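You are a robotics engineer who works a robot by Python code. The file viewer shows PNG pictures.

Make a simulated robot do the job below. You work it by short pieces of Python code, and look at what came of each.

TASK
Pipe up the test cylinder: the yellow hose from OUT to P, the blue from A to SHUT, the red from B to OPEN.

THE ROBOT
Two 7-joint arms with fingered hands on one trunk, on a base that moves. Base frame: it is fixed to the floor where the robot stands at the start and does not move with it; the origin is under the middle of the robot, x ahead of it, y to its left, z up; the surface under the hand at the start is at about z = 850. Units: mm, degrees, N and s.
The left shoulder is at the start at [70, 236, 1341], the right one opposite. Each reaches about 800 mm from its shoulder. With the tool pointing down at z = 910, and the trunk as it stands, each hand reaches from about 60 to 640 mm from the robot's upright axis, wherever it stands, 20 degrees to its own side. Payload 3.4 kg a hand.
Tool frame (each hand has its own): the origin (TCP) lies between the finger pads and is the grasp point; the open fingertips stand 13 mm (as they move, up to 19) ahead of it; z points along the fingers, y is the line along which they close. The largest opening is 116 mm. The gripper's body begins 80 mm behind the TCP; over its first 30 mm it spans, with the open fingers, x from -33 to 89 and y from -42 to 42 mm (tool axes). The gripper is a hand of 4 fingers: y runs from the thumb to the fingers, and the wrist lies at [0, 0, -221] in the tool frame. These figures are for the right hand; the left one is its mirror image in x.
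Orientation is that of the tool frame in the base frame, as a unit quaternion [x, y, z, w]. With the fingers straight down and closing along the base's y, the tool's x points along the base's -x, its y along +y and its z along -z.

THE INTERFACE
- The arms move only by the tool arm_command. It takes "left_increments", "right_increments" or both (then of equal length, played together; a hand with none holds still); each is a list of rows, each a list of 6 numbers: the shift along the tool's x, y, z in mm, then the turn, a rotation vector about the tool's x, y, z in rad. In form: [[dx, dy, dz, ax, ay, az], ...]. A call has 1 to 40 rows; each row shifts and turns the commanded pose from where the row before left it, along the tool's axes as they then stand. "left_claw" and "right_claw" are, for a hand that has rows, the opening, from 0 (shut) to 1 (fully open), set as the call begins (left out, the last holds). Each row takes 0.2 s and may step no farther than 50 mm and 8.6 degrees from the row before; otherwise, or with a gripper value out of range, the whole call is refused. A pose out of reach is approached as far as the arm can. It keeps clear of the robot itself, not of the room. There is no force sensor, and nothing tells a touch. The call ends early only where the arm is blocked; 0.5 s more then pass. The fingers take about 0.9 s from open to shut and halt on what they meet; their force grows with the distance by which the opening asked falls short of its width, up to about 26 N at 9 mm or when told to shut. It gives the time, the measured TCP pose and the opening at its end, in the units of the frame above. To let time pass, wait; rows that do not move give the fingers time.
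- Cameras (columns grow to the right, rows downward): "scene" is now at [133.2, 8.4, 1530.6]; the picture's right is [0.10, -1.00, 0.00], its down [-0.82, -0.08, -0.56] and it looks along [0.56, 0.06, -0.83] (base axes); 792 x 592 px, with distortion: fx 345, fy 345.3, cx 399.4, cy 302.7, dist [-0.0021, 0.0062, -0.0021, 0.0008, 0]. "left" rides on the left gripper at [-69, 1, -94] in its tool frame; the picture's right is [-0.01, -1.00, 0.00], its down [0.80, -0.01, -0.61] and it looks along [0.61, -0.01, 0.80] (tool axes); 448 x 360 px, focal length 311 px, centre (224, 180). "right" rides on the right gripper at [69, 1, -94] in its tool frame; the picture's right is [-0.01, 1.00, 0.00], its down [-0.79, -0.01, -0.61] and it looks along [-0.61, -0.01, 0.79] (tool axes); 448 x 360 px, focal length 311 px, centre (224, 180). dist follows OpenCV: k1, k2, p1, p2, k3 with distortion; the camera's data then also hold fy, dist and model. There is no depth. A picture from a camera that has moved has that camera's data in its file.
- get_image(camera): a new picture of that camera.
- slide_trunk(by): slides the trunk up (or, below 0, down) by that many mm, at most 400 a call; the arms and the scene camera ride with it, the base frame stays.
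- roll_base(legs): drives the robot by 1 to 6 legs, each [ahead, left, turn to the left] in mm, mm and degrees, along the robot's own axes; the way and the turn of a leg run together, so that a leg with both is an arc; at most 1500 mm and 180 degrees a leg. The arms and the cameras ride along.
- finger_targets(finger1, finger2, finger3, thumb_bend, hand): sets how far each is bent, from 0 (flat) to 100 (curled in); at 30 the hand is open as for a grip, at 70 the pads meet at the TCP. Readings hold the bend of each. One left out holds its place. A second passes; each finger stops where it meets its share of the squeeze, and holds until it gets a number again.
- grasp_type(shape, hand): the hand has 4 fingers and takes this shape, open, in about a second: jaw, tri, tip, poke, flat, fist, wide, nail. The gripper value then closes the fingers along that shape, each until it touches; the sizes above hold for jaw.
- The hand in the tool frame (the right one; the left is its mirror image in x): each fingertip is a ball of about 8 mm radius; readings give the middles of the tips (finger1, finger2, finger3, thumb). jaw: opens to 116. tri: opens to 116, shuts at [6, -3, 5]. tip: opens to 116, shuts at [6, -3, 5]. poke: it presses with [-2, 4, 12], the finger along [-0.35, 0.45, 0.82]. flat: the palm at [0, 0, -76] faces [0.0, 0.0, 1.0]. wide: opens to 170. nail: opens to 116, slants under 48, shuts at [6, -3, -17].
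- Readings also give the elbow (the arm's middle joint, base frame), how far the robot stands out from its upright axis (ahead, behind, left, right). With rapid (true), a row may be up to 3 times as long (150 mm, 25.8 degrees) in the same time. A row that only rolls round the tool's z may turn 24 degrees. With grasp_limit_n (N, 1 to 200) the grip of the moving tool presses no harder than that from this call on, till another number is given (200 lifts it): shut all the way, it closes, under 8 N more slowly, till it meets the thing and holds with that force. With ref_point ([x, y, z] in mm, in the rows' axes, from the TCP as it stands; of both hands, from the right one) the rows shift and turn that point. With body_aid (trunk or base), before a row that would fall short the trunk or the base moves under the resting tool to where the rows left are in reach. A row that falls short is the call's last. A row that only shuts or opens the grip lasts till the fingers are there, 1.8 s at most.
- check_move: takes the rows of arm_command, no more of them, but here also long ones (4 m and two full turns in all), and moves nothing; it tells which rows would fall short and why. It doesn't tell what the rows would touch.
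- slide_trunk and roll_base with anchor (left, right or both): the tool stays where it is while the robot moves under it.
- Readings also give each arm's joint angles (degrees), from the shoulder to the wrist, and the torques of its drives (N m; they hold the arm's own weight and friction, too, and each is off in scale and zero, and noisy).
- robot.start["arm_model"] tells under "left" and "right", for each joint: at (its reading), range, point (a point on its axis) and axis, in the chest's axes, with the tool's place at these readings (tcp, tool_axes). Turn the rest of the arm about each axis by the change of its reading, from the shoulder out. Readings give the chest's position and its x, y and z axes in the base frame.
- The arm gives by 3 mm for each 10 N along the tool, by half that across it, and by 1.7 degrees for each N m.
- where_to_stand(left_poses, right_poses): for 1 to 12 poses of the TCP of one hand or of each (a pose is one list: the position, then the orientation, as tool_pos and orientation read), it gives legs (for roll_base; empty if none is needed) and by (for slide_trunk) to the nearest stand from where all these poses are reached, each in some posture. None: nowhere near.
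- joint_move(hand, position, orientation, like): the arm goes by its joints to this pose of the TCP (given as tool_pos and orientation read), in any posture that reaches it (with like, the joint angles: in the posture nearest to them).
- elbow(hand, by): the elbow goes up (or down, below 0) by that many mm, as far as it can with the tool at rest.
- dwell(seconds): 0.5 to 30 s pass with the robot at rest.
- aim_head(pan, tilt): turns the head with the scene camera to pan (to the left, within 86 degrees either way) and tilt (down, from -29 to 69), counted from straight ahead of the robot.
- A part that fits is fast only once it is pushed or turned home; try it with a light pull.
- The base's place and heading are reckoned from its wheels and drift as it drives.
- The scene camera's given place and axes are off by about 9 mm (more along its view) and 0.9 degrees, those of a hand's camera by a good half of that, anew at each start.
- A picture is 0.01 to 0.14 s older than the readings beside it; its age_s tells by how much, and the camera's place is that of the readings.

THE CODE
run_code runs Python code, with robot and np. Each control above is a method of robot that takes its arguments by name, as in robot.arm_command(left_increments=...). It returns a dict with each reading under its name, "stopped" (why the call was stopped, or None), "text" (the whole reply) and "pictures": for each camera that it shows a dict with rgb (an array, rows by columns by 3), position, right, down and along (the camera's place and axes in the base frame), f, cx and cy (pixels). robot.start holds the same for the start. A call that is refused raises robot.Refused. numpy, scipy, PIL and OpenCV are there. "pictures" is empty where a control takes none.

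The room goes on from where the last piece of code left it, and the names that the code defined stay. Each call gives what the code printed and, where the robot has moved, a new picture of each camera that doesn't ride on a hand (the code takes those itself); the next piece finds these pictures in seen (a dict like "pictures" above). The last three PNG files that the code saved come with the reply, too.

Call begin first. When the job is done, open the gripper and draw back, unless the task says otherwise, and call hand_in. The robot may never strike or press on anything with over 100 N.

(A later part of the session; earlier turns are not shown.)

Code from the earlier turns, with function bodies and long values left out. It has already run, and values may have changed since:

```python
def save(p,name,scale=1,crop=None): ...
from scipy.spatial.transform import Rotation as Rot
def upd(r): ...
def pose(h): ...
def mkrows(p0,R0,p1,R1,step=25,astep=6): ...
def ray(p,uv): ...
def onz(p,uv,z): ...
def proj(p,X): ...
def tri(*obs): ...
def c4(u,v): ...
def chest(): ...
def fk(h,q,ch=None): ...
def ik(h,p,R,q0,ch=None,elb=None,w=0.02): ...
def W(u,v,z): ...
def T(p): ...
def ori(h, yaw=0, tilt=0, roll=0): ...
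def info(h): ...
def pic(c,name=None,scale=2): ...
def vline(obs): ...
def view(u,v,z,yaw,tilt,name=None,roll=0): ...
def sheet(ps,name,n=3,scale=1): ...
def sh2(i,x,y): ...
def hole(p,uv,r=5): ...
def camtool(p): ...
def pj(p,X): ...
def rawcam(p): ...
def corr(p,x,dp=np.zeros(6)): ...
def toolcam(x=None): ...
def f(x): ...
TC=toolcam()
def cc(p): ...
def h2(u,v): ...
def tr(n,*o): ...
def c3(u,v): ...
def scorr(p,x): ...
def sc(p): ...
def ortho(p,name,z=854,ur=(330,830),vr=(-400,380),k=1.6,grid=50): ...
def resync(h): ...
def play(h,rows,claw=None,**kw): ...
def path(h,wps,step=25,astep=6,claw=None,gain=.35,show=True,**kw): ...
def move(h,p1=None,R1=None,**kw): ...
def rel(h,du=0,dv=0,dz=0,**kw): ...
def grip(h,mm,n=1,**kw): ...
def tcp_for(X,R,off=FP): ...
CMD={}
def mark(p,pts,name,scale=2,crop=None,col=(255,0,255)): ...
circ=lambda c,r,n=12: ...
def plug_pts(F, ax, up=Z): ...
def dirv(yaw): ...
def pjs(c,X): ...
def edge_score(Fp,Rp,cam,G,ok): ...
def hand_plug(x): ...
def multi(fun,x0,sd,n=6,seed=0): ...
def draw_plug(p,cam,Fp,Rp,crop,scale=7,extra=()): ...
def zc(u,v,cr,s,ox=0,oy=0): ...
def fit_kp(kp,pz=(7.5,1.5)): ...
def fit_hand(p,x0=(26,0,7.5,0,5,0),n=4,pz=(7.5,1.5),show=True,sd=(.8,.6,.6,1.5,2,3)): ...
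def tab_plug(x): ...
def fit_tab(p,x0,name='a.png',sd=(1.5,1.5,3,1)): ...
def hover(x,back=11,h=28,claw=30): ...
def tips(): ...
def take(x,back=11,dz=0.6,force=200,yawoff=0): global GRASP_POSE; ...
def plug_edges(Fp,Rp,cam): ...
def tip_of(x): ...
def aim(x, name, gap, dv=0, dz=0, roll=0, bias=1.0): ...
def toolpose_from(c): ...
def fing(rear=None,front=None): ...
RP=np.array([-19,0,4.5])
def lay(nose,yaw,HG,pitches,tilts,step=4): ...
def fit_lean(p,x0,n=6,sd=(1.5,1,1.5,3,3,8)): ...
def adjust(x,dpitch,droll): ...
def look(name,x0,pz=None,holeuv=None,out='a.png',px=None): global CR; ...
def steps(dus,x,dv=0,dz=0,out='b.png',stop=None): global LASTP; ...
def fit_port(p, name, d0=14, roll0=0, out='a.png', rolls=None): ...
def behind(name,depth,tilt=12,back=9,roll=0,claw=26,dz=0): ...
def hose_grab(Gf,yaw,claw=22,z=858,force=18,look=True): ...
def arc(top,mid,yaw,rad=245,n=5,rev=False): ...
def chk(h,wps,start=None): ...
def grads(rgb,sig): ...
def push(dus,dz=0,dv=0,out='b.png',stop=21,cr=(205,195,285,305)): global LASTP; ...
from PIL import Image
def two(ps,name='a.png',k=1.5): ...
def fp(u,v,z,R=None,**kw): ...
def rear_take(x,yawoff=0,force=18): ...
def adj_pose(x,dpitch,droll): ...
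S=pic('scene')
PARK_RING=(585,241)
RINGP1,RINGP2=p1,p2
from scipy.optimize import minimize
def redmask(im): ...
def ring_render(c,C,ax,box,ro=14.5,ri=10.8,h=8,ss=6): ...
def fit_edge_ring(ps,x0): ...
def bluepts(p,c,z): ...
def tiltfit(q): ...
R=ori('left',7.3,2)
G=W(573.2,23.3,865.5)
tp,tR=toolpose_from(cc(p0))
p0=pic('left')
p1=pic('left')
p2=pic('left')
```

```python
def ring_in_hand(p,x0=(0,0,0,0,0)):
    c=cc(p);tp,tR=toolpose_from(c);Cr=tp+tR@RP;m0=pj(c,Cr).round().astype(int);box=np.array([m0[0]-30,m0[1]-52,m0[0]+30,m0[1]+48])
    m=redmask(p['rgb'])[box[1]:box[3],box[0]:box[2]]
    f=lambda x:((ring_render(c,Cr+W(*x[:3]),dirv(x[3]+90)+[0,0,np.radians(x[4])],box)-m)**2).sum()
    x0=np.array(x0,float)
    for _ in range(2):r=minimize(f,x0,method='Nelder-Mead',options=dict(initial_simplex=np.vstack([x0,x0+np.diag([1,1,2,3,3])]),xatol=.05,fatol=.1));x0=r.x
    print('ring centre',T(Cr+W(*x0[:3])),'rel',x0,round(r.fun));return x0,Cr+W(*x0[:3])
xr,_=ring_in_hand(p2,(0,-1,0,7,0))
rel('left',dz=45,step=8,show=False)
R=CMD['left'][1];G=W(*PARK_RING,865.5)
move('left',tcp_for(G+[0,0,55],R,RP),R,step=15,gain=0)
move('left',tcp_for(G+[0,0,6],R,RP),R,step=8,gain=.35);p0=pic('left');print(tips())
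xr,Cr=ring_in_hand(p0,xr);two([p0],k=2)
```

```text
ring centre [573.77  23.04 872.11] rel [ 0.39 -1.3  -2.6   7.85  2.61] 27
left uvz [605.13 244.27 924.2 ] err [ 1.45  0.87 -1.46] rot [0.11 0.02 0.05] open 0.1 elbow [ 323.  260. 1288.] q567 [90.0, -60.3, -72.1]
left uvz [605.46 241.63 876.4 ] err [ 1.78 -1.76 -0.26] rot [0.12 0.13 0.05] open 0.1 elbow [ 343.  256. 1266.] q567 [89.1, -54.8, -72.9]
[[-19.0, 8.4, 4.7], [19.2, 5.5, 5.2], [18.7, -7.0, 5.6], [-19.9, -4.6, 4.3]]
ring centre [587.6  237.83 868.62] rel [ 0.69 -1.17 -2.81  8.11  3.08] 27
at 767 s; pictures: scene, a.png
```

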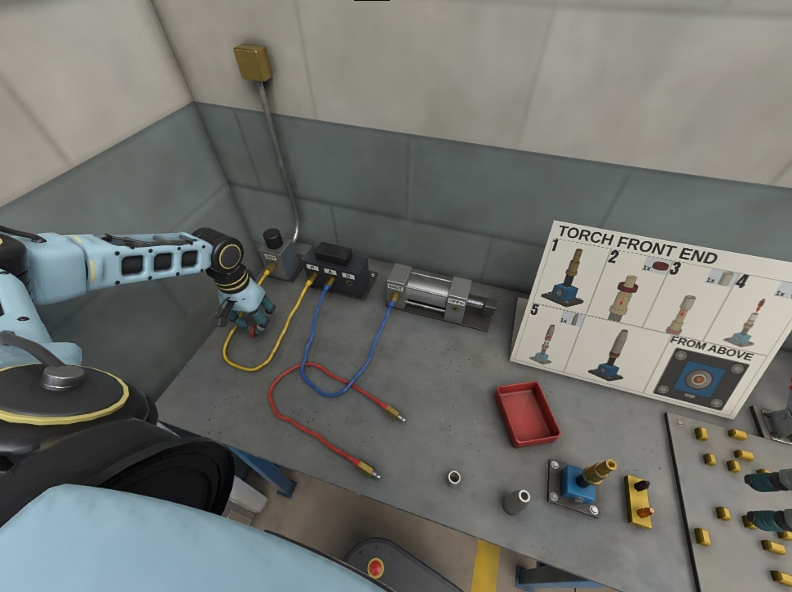

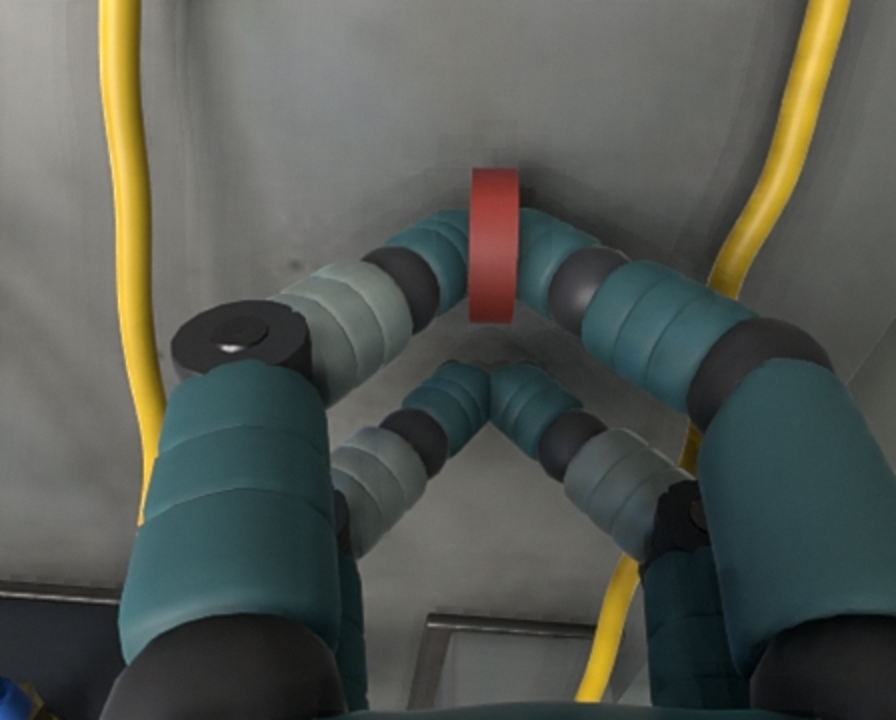

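```python
rel('left',dz=-5.8,step=1.5)
PLACE_RING=CMD['left']
grip('left',6,n=1,grasp_limit_n=3);grip('left',14);grip('left',28);p0=pic('left')
rel('left',dz=40,step=6);p1=pic('left')
xe=fit_edge_ring([p0],[587,238,8.]);print(xe,fit_edge_ring([p1],[587,238,8.]));two([p0,p1])
```

```text
left uvz [604.17 242.74 870.8 ] err [-0.13 -0.04  0.03] rot [ 0.07 -0.03  0.03] open 0.1 elbow [ 340.  250. 1265.] q567 [89.1, -53.9, -73.1]
open 6.6 [[-18.8, 10.8, 3.8], [18.9, 9.7, 3.9], [19.3, -9.6, 4.4], [-18.6, -9.8, 3.6]]
open 14.8 [[-19.1, 15.1, 3.9], [19.0, 14.8, 5.4], [18.8, -14.9, 3.7], [-18.6, -13.3, 3.8]]
open 28.8 [[-19.5, 22.5, 4.4], [18.9, 22.3, 5.4], [19.4, -20.3, 4.9], [-18.8, -21.5, 3.3]]
left uvz [603.96 242.68 912.2 ] err [-0.35 -0.09  1.43] rot [ 0.07 -0.03  0.03] open 29.0 elbow [ 331.  261. 1284.] q567 [89.5, -58.6, -72.0]
(array([583.63, 237.85,   8.13]), np.float64(10.984217632261867)) (array([583.24, 237.87,   7.72]), np.float64(7.407514538634456))
at 772 s; pictures: scene, a.png
```

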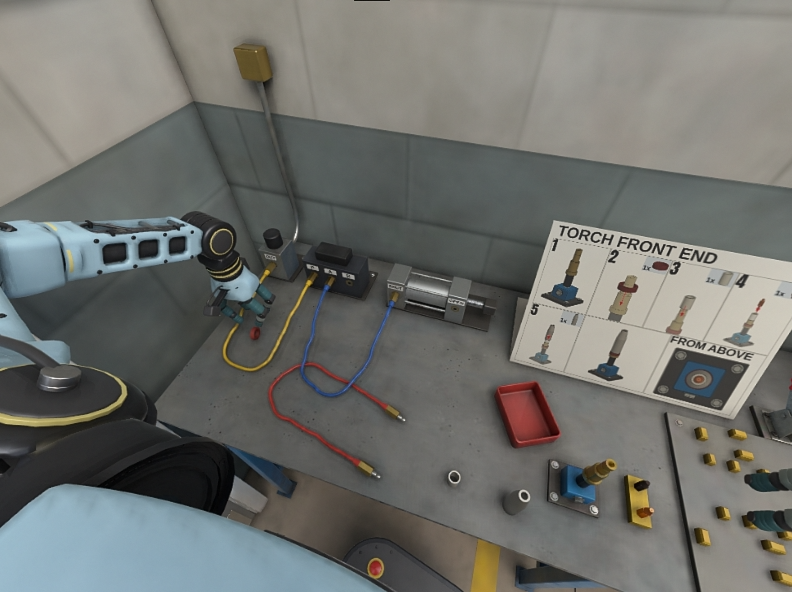

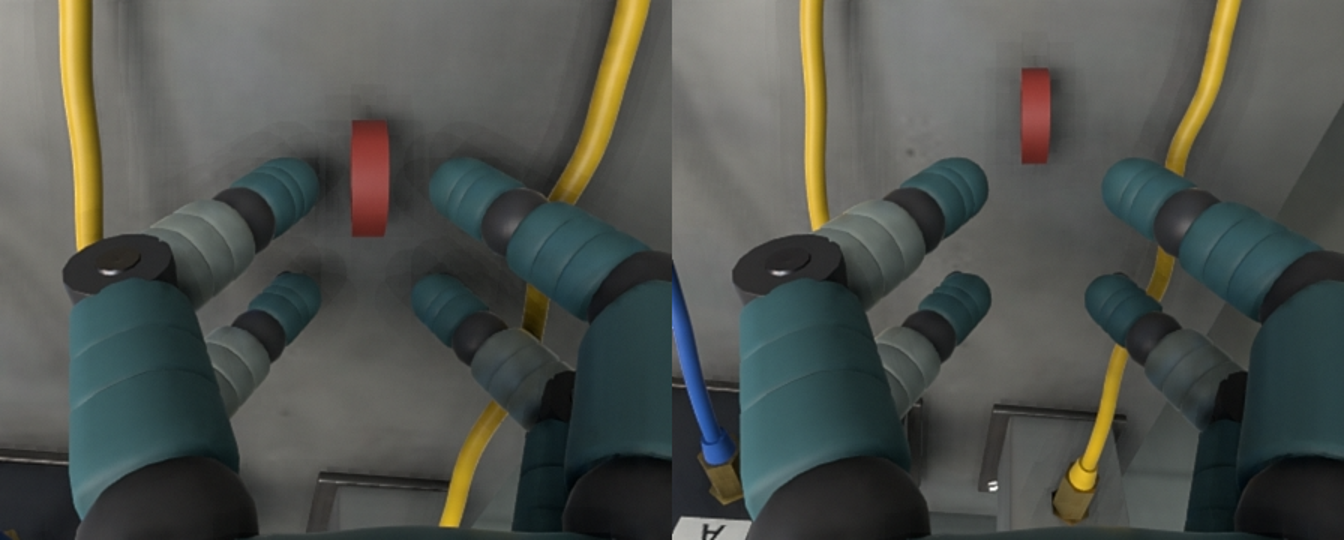

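```python
rel('left',dz=50,step=15,show=False)
wps=[(W(560,50,970),ori('left',-45,0)),(tcp_for(W(518,-87,930),ori('left',-107,0)),ori('left',-107,0))]
chk('left',wps)
path('left',wps,step=25,astep=6)
p=hover((514,-99,-107),back=11,h=32)
ortho(cc(p),'c.png',z=857,ur=(440,600),vr=(-160,0),k=5,grid=20)
x=fit_tab(p,(514,-99,-107),'b.png',sd=(3,3,4,1))
```

```text
4 every row is in reach
left fingertips at the last pose, as now bent (base frame): [[505.0, 67.0, 930.0], [502.0, 30.0, 929.0], [546.0, 26.0, 929.0], [549.0, 64.0, 930.0]]
left uvz [524.   -68.78 933.2 ] err [ 0.44  0.05 -1.3 ] rot [ 0.16 -0.04 -0.2 ] open 29.0 elbow [ 406.  206. 1219.] q567 [64.0, -80.3, -125.2]
left uvz [522.82 -72.21 894.6 ] err [ 0.05 -1.9   0.6 ] rot [ 0.3   0.17 -0.36] open 30.8 elbow [ 409.  197. 1205.] q567 [59.5, -76.3, -125.3]
-245.5 [ 511.27  -99.71 -108.34   -0.31]
-245.5 [ 511.28  -99.71 -108.34   -0.29]
at 779 s; pictures: scene, c.png, b.png
```

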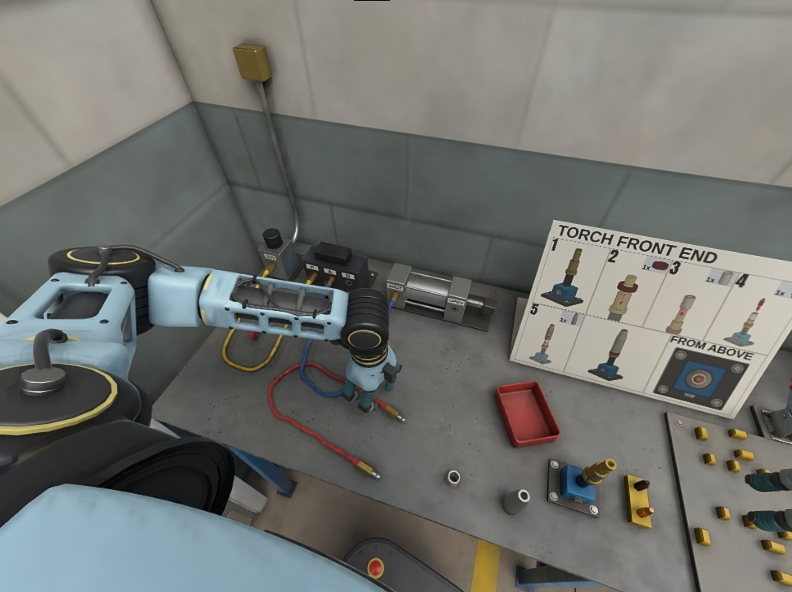

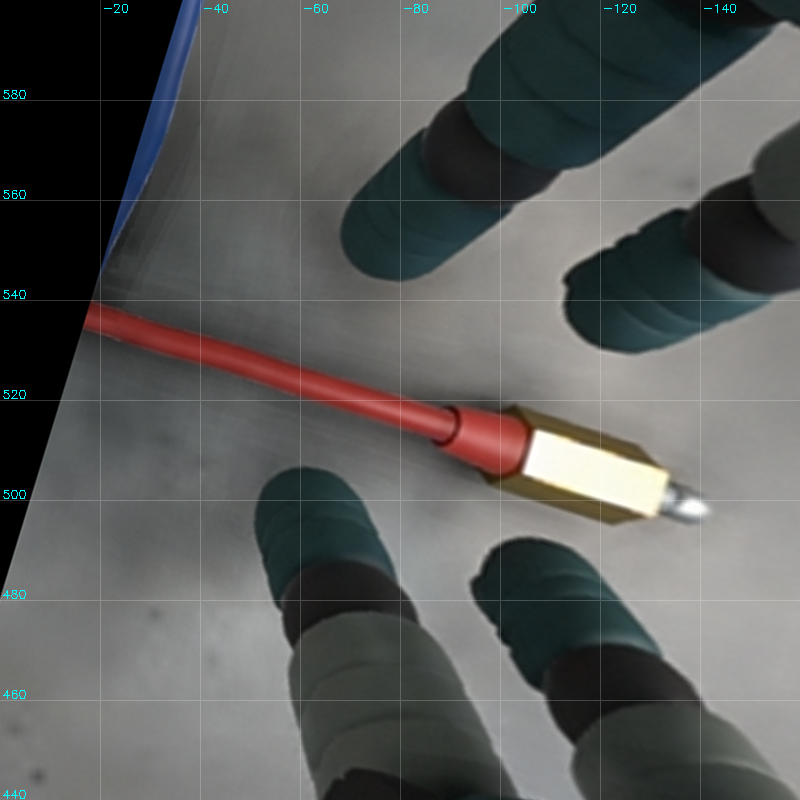

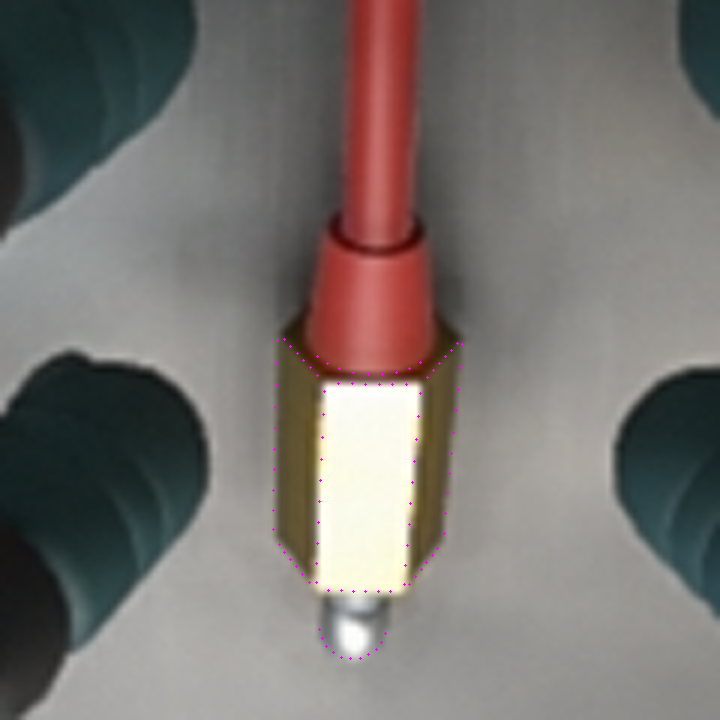

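```python
ps=take(x,back=21,force=18,yawoff=.5);two(ps,k=.85)
```

```text
left uvz [523.65 -62.55 864.6 ] err [-0.06 -0.87  2.  ] rot [-0.2  -0.11  0.15] open 23.1 elbow [ 403.  198. 1197.] q567 [56.7, -71.1, -127.6]
open 4.8 [[-19.4, 11.2, 5.0], [19.0, 11.0, 4.7], [19.0, -9.7, 5.5], [-18.9, -9.5, 4.6]]
open 0.0 [[-19.2, 9.3, 6.3], [18.6, 9.5, 6.1], [19.2, -8.4, 6.4], [-18.4, -6.8, 5.5]]
[[-19.2, 9.3, 6.3], [18.6, 9.5, 6.1], [19.2, -8.4, 6.4], [-18.4, -6.8, 5.5]]
left uvz [523.59 -61.41 898.4 ] err [-0.11  0.27  0.8 ] rot [-0.16  0.04  0.07] open 0.0 elbow [ 402.  203. 1213.] q567 [60.3, -75.2, -127.4]
[[-18.4, 8.2, 6.5], [18.6, 9.5, 6.1], [19.2, -8.4, 6.4], [-18.4, -6.8, 5.5]]
at 787 s; pictures: scene, a.png
```

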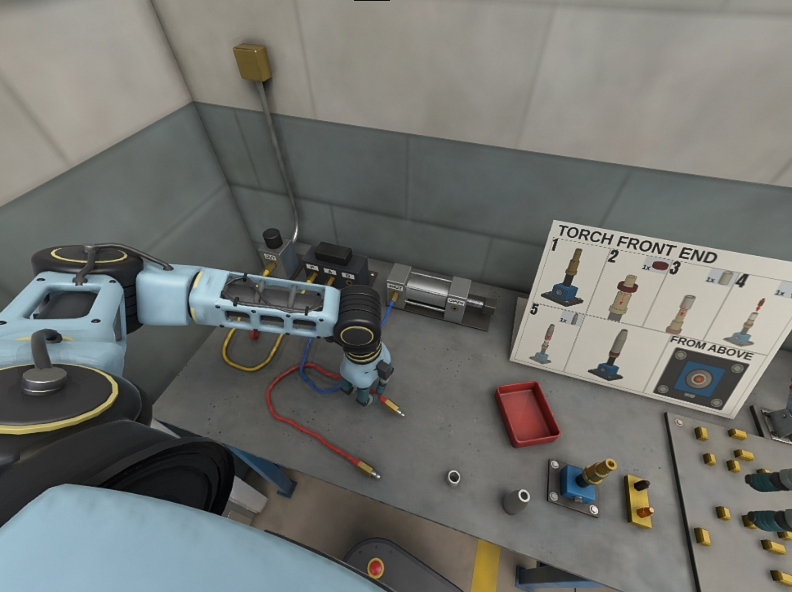

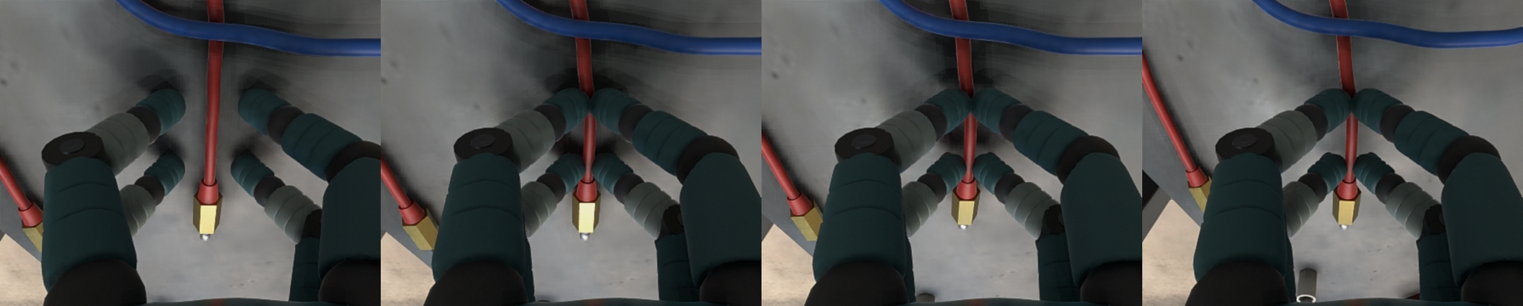

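```python
p=pic('left')
Image.fromarray(np.hstack([np.array(Image.fromarray(q['rgb'][60:300,190:310]).resize((420,840),Image.BICUBIC)) for q in(ps[1],ps[2],p)])).save('a.png')
xh=fit_hand(p,(39,0,9,0,5,0),pz=(9,1.5),n=6);print(tips())
F_,Rp_=hand_plug(xh);save(draw_plug(p,TC,F_,Rp_,(190,170,300,300),7),'b.png')
```

```text
-268.0 [39.02  0.95  9.75 -1.04  7.97  1.83] tip [80.61  1.7  15.57]
-267.9 [38.51  0.97  9.3  -1.06  8.13  1.9 ] tip [80.08  1.74 15.24]
[[-18.4, 8.2, 6.5], [18.6, 9.5, 6.1], [19.2, -8.4, 6.4], [-18.4, -6.8, 5.5]]
at 787 s; pictures: a.png, b.png
```

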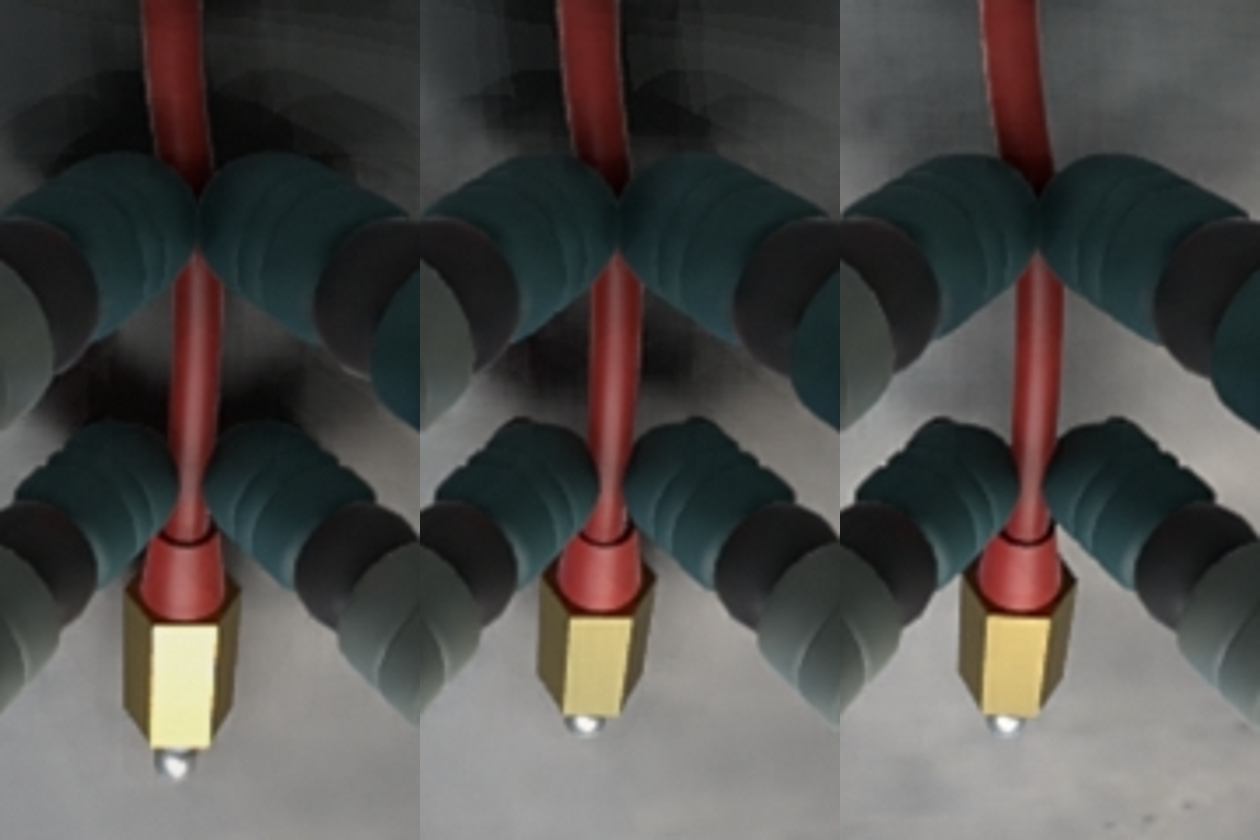

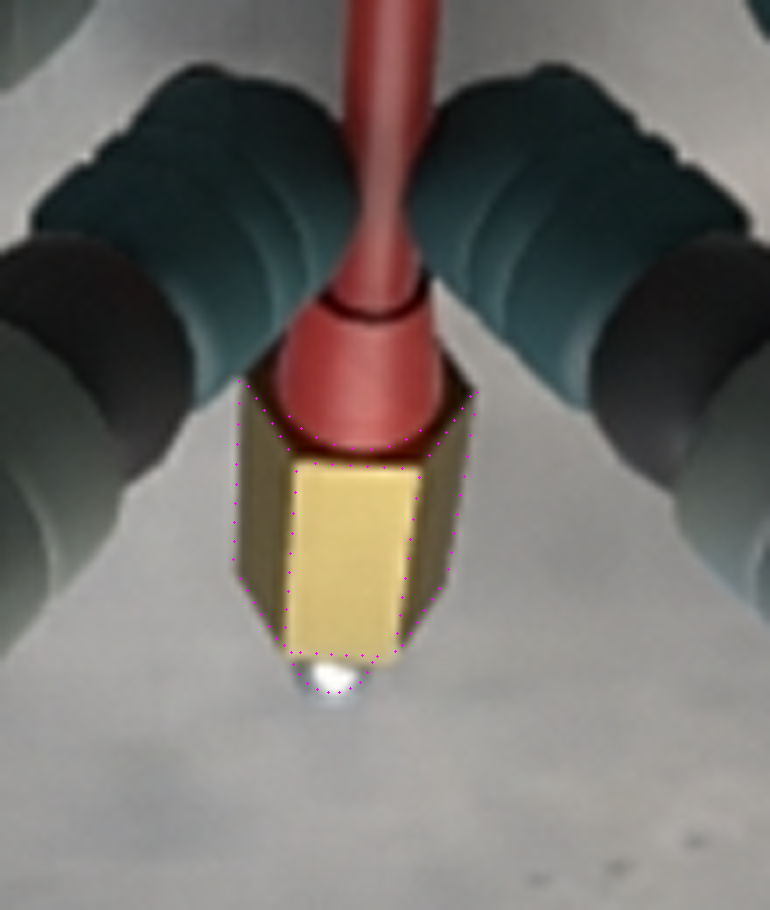

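```python
def about(off,dpitch=0,droll=0,dyaw=0,**kw):
    p0,R0=CMD['left'];Hw=p0+R0@off
    R1=Rot.from_euler('z',dyaw,degrees=True).as_matrix()@R0@Rot.from_euler('YX',[dpitch,droll],degrees=True).as_matrix()
    kw.setdefault('step',3);kw.setdefault('astep',2.5)
    move('left',Hw-R1@off,R1,gain=0,**kw)
FH=np.array([19,0,9.])
about(FH,dpitch=10);p0=pic('left')
fing(60,None);p1=pic('left')
xh=fit_hand(p1,(39,1,7,0,-3,0),pz=(7,3),n=8,sd=(1.5,.6,1.5,1.5,6,3))
F_,Rp_=hand_plug(xh);save(draw_plug(p1,TC,F_,Rp_,(190,170,300,320),6),'b.png');two([p0,p1])
```

```text
left uvz [524.84 -59.03 894.9 ] err [0.75 1.44 0.74] rot [0.2  0.06 0.04] open 0.0 elbow [ 387.  221. 1224.] q567 [69.7, -64.8, -136.9]
bend [61.0, 69.0, 69.0, 60.0] [[-19.8, 21.6, 5.0], [18.6, 9.5, 6.1], [19.2, -8.4, 6.4], [-19.4, -22.6, 5.2]]
-267.7 [38.22  0.75  8.97 -0.07  6.81 -0.39] tip [79.92  0.79 13.95]
-267.4 [37.54  0.79  8.38  0.05  7.07 -0.56] tip [79.22  0.76 13.54]
at 789 s; pictures: scene, b.png, a.png
```

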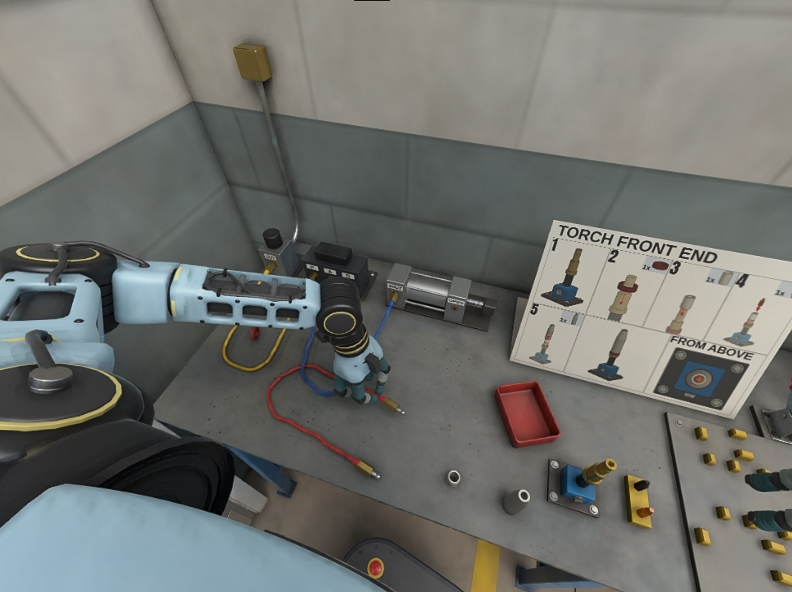

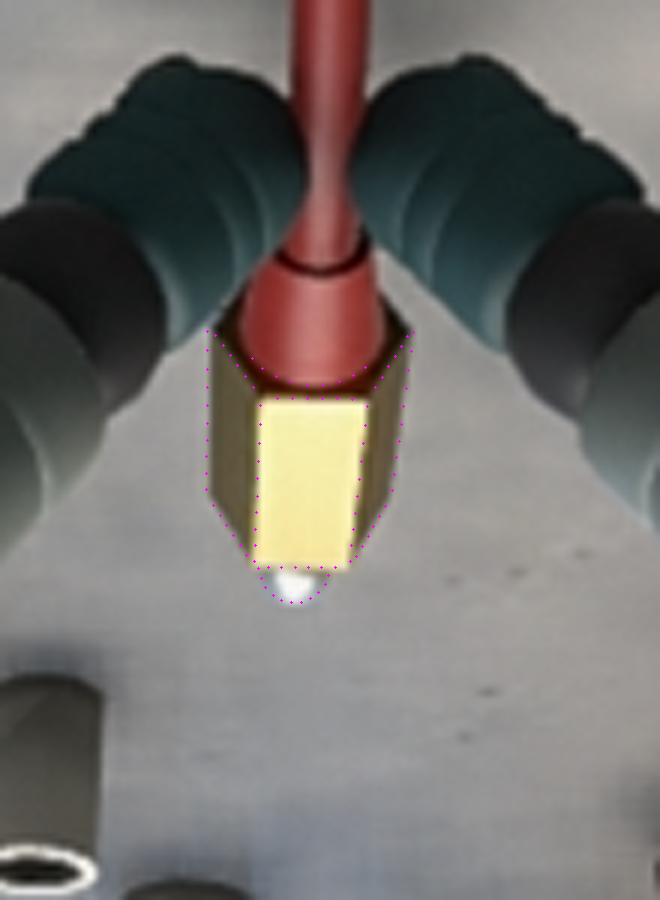

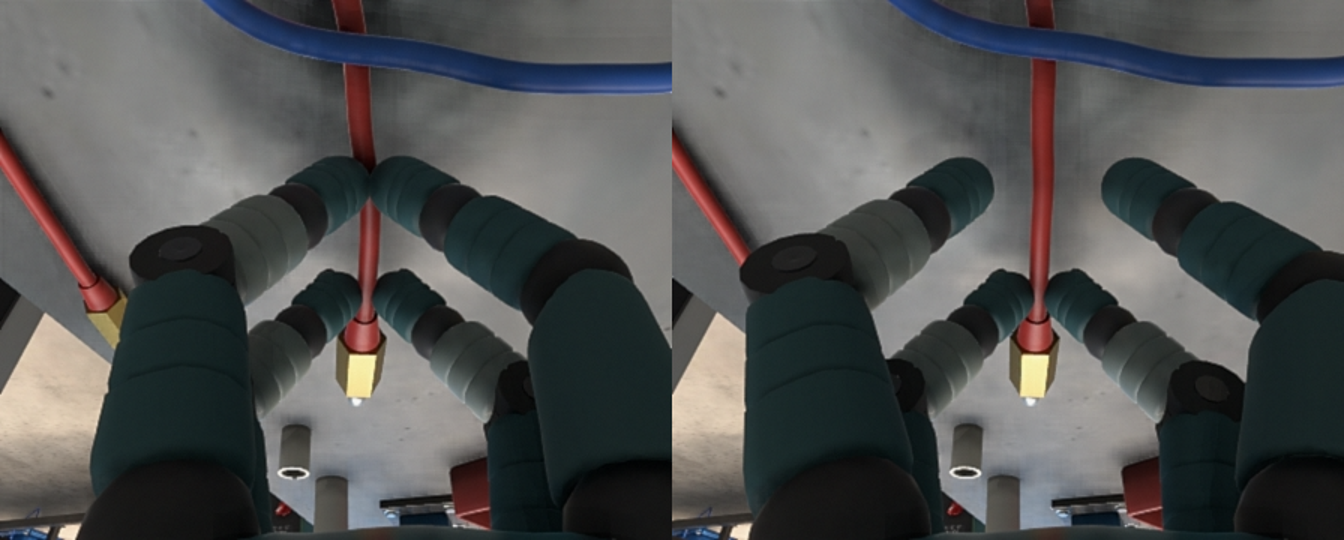

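```python
def hose_pts(p,rows,D=6.,x0=250,col='r'):
    a=p['rgb'].astype(float);s=(a[...,0]-(a[...,1]+a[...,2])/2) if col=='r' else a[...,2]-(a[...,0]+a[...,1])/2
    out=[]
    for r0 in rows:
        ws=[];cs_=[]
        for r_ in range(r0-4,r0+5):
            g=a[r_,x0-24:x0+25,1];ln=s[r_,x0-24:x0+25];k=np.nonzero(ln>.4*ln.max())[0];l,rr=k[0],k[-1]
            def edge(i,sg):
                o=ln[np.clip(i+3*sg,0,48)];inn=ln[i-1*sg];js=np.arange(i-sg,i+3*sg,sg);fr=np.clip((ln[js]-o)/(inn-o),0,1)
                return i-sg*1.5+sg*fr.sum()
            e0,e1=edge(l,-1),edge(rr,1);ws.append(e1-e0);cs_.append((e0+e1)/2+x0-24)
        w_=np.median(ws);o,d_=ray(TC,np.array([np.mean(cs_),r0]));d_=d_/(d_@TC['along'])
        out.append(np.r_[o+d_*TC['f']*D/w_,w_])
    return np.array(out)
tp,tR=toolpose_from(cc(ps[0]));h0=hose_pts(ps[0],[70,90,110,130,150,170,190]);print(h0,[round((tp+tR@q[:3])[2],1) for q in h0])
print(hose_pts(p1,[60,75,90,110,130,150,170]))
```

```text
[[-36.9   -0.61  13.82  16.31]
 [-28.19  -0.88  16.66  15.3 ]
 [-21.27  -0.96  13.39  15.1 ]
 [-11.44  -1.4   15.05  14.25]
 [ -5.1   -0.76   9.37  14.32]
 [  7.23  -1.12  12.15  13.33]
 [ 17.62  -1.23  10.6   12.86]] [np.float64(849.7), np.float64(846.8), np.float64(850.1), np.float64(848.5), np.float64(854.2), np.float64(851.4), np.float64(853.0)]
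[[-38.53   1.1   20.34  15.74]
 [-34.64   1.45  14.99  15.99]
 [-28.23   1.18  16.52  15.32]
 [-20.78   0.56  14.41  14.96]
 [-11.12   0.18  15.6   14.18]
 [ -3.53   0.49  11.84  14.01]
 [  8.86   0.1   14.38  13.07]]
at 789 s; pictures: none, as the robot has not moved
```

```python
about(FH,dpitch=10)
p_,R_=CMD['left'];print(T(p_+R_@FH),T(p_+R_@RP))
rel('left',dz=862.5-(p_+R_@RP)[2],step=3)
p1=pic('left');print(hose_pts(p1,[60,75,90,110,130,150,170]))
xh=fit_hand(p1,(38,1,9,0,10,0),pz=(9,2),n=6,sd=(1.5,.6,1.5,1.5,6,3));two([p1],k=2)
```

```text
left uvz [525.67 -59.01 891.3 ] err [1.37 0.84 0.74] rot [-0.28 -0.18  0.12] open 29.5 elbow [ 373.  230. 1227.] q567 [82.5, -55.6, -150.1]
[517.88 -79.77 888.6 ] [529.29 -44.32 879.83]
left uvz [522.65 -58.75 874.2 ] err [-1.64  1.1   0.97] rot [-0.28 -0.18  0.12] open 29.5 elbow [ 378.  226. 1222.] q567 [81.4, -53.8, -150.9]
[[-43.01   1.46   5.3   17.95]
 [-37.44   1.23   6.87  17.19]
 [-30.99   1.12   9.51  16.28]
 [-21.99   0.46  11.8   15.31]
 [-12.86   0.14  12.4   14.58]
 [ -4.84   0.56   9.76  14.27]
 [  8.02   0.2   13.22  13.2 ]]
-259.5 [39.33  0.47 11.18  0.31  8.75  1.21] tip [80.84  0.24 17.57]
-259.5 [39.22  0.47 11.06  0.28  8.78  1.2 ] tip [80.72  0.26 17.48]
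at 792 s; pictures: scene, a.png
```

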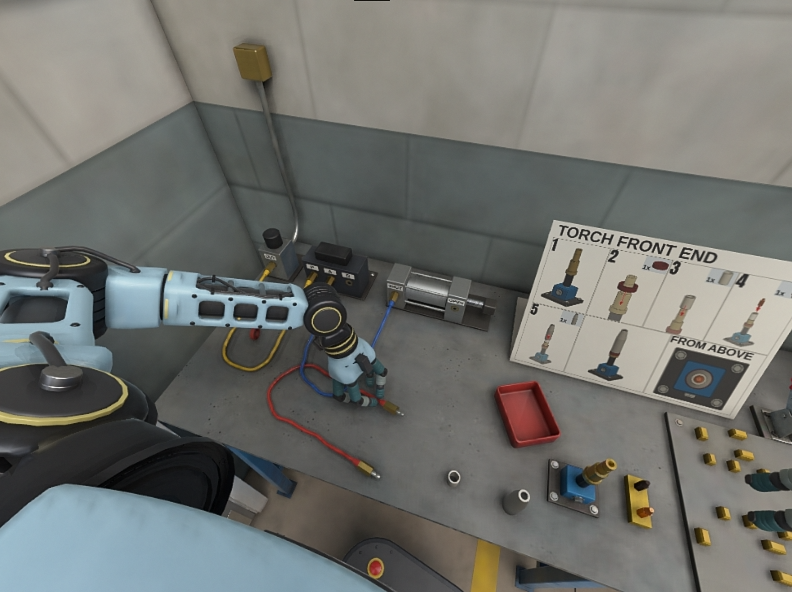

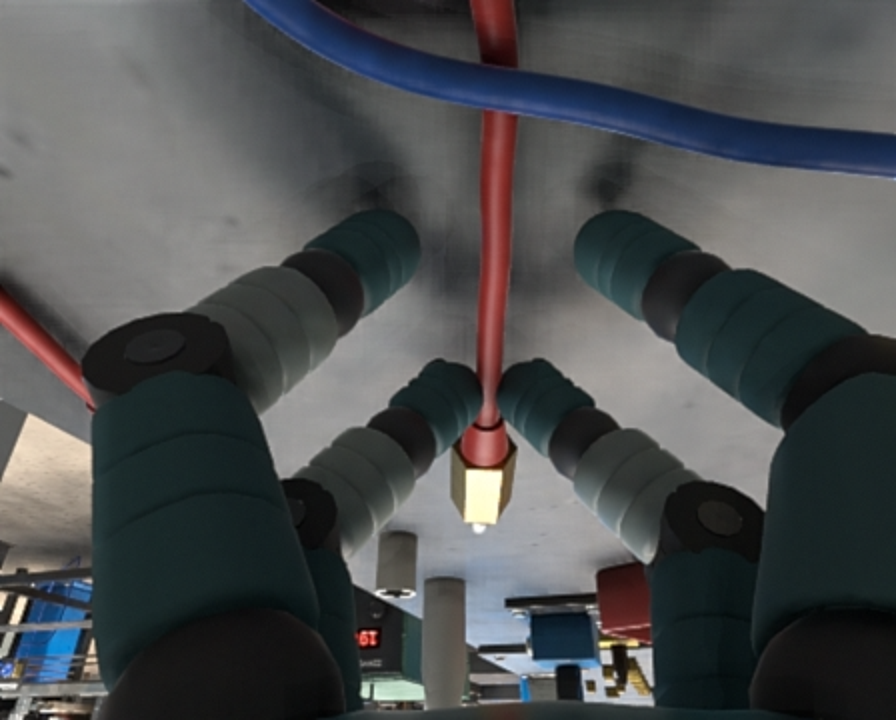

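```python
rel('left',dz=-3.2,step=1.6)
fing(80,None);fing(80,None);p0=pic('left')
rel('left',dz=22,step=4,show=False)
about(FH,dpitch=-12);print(tips());p1=pic('left')
Image.fromarray(np.hstack([np.array(Image.fromarray(q['rgb'][60:300,190:310]).resize((420,840),Image.BICUBIC)) for q in(p0,p1)])).save('a.png')
```

```text
left uvz [524.37 -59.33 870.9 ] err [0.07 0.51 0.87] rot [-0.28 -0.18  0.12] open 30.1 elbow [ 378.  227. 1219.] q567 [81.3, -53.6, -151.1]
bend [67.0, 69.0, 69.0, 67.0] [[-19.3, 13.9, 3.5], [18.6, 9.5, 6.1], [19.2, -8.4, 6.4], [-18.7, -12.7, 4.7]]
bend [69.0, 69.0, 69.0, 69.0] [[-19.1, 10.2, 3.9], [18.6, 9.5, 6.1], [19.2, -8.4, 6.4], [-19.0, -8.8, 4.2]]
left uvz [525.42 -59.67 897.3 ] err [1.39 1.   0.96] rot [ 0.03 -0.04  0.14] open 4.3 elbow [ 388.  216. 1218.] q567 [67.4, -67.1, -134.7]
[[-19.5, 11.2, 3.6], [18.6, 9.5, 6.1], [19.2, -8.4, 6.4], [-18.9, -8.3, 4.5]]
at 798 s; pictures: scene, a.png
```

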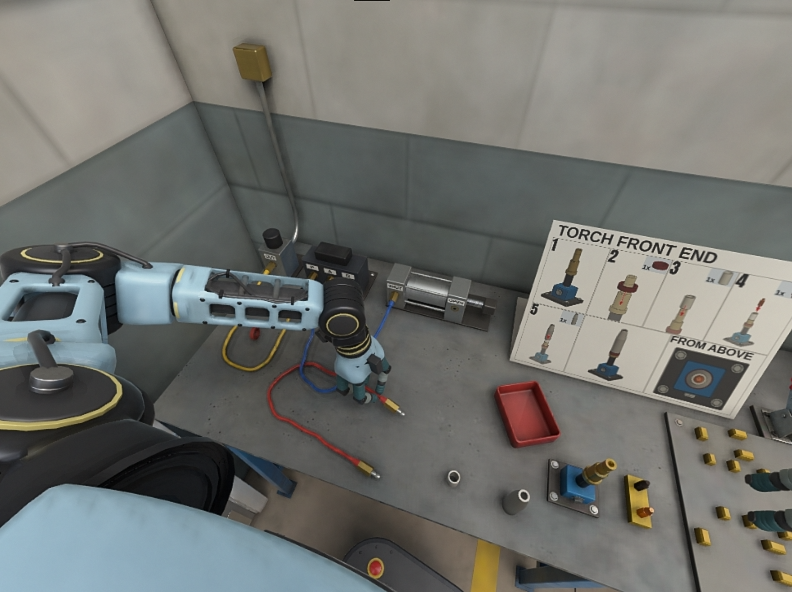

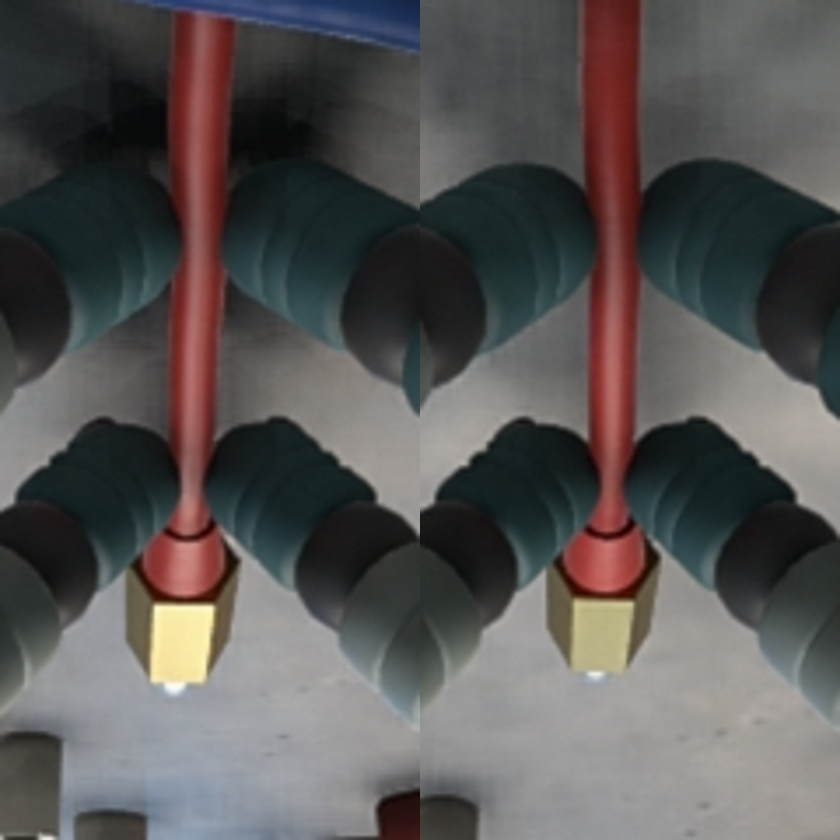

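```python
def scrop(name='b.png',box=(210,250,480,500),k=4):
    global S
    S=pic('scene');Image.fromarray(S['rgb'][box[1]:box[3],box[0]:box[2]]).resize(((box[2]-box[0])*k,(box[3]-box[1])*k),Image.BICUBIC).save(name)
R=ori('left',-116,10)
fp(470,-85,930,R,step=6,astep=3);print(tips());p0=pic('left')
R=ori('left',-112,14)
fp(450,-80,975,R,step=6,astep=3);print(tips());p1=pic('left')
two([p0,p1]);scrop()
```

```text
left uvz [478.69 -67.48 931.1 ] err [ 0.15 -0.   -0.03] rot [ 0.03 -0.04  0.06] open 4.3 elbow [ 370.  234. 1237.] q567 [69.4, -68.8, -137.8]
[[-19.5, 11.2, 3.6], [18.6, 9.5, 6.1], [19.2, -8.4, 6.4], [-18.9, -8.3, 4.5]]
left uvz [456.42 -60.77 975.5 ] err [-0.89  1.13  0.73] rot [0.03 0.15 0.  ] open 4.3 elbow [ 346.  251. 1272.] q567 [78.3, -66.8, -136.5]
[[-19.5, 11.2, 3.6], [18.6, 9.5, 6.1], [19.2, -8.4, 6.4], [-18.9, -8.3, 4.5]]
at 803 s; pictures: scene, a.png, b.png
```

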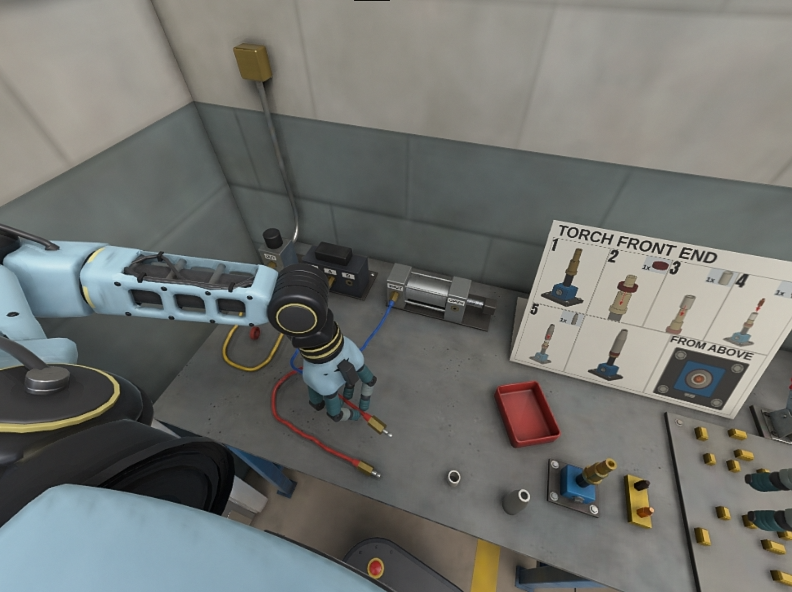

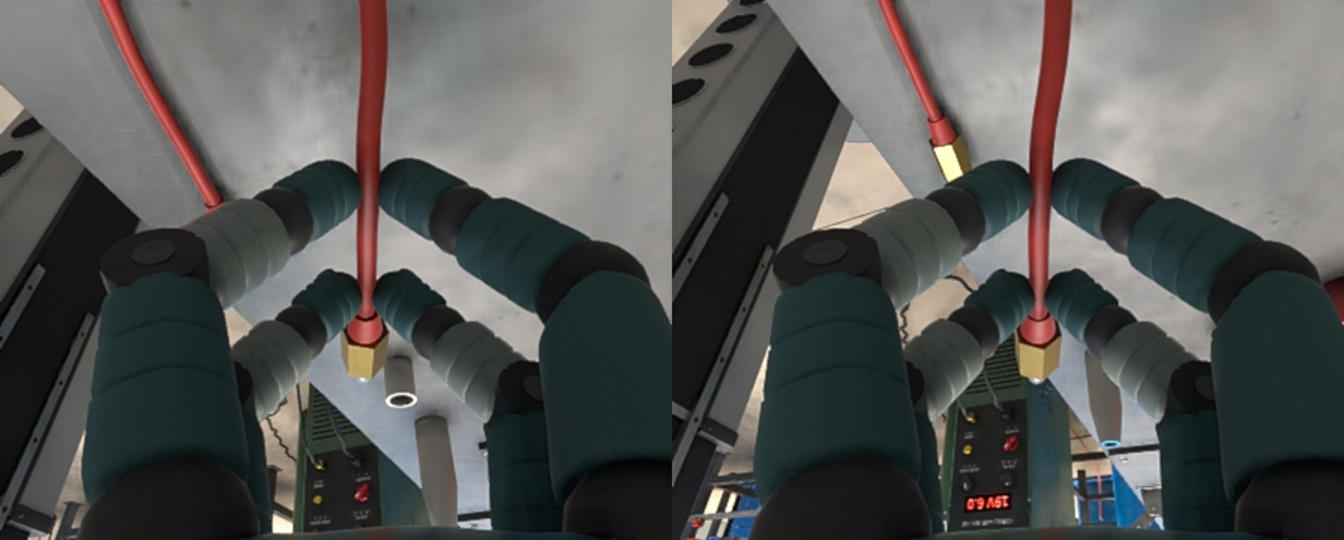

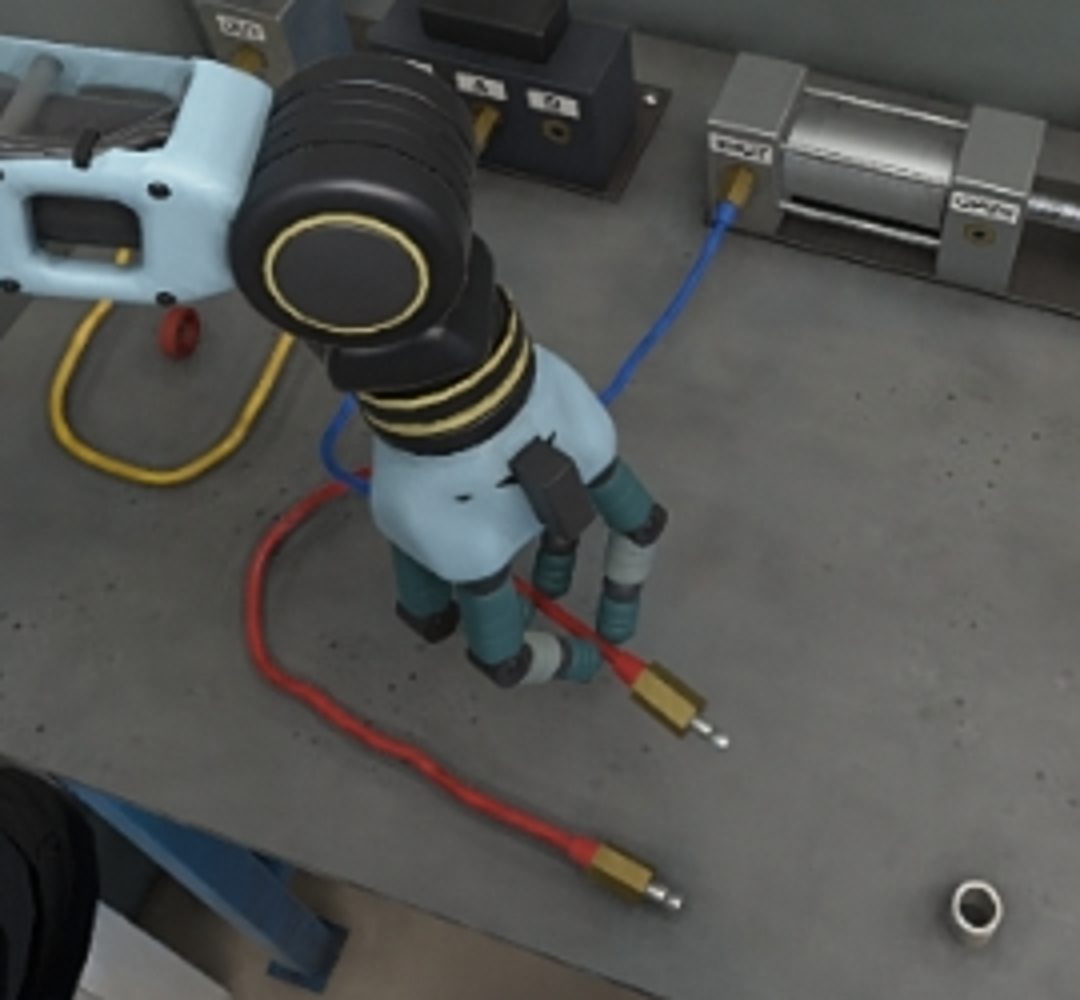

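```python
R=ori('left',-97,14)
chk('left',[(tcp_for(W(400,-75,1000),R),R)])
fp(400,-75,1000,R,step=6,astep=3);print(tips());p1=pic('left')
scrop()
```

```text
1 left hand would fall short: row 1 (row 1: joint 4 at its end (1 is at the shoulder); short by 42.0 mm and 10.0 degrees; the last pose is in reach with the trunk moved by 100.0 mm; with body_aid the robot looks for a place from which the rows are in reach)
left fingertips at the last pose, as now bent (base frame): [[391.0, 51.0, 992.0], [397.0, 14.0, 999.0], [415.0, 15.0, 999.0], [410.0, 52.0, 991.0]]
left uvz [439.66 -56.92 983.4 ] err [ 37.28  -1.3  -16.37] rot [-0.1   0.31 -9.86] open 4.3 elbow [ 331.  259. 1284.] q567 [77.2, -64.8, -129.9]
[[-19.5, 11.2, 3.6], [18.6, 9.5, 6.1], [19.2, -8.4, 6.4], [-18.9, -8.3, 4.5]]
at 804 s; pictures: scene, b.png
```

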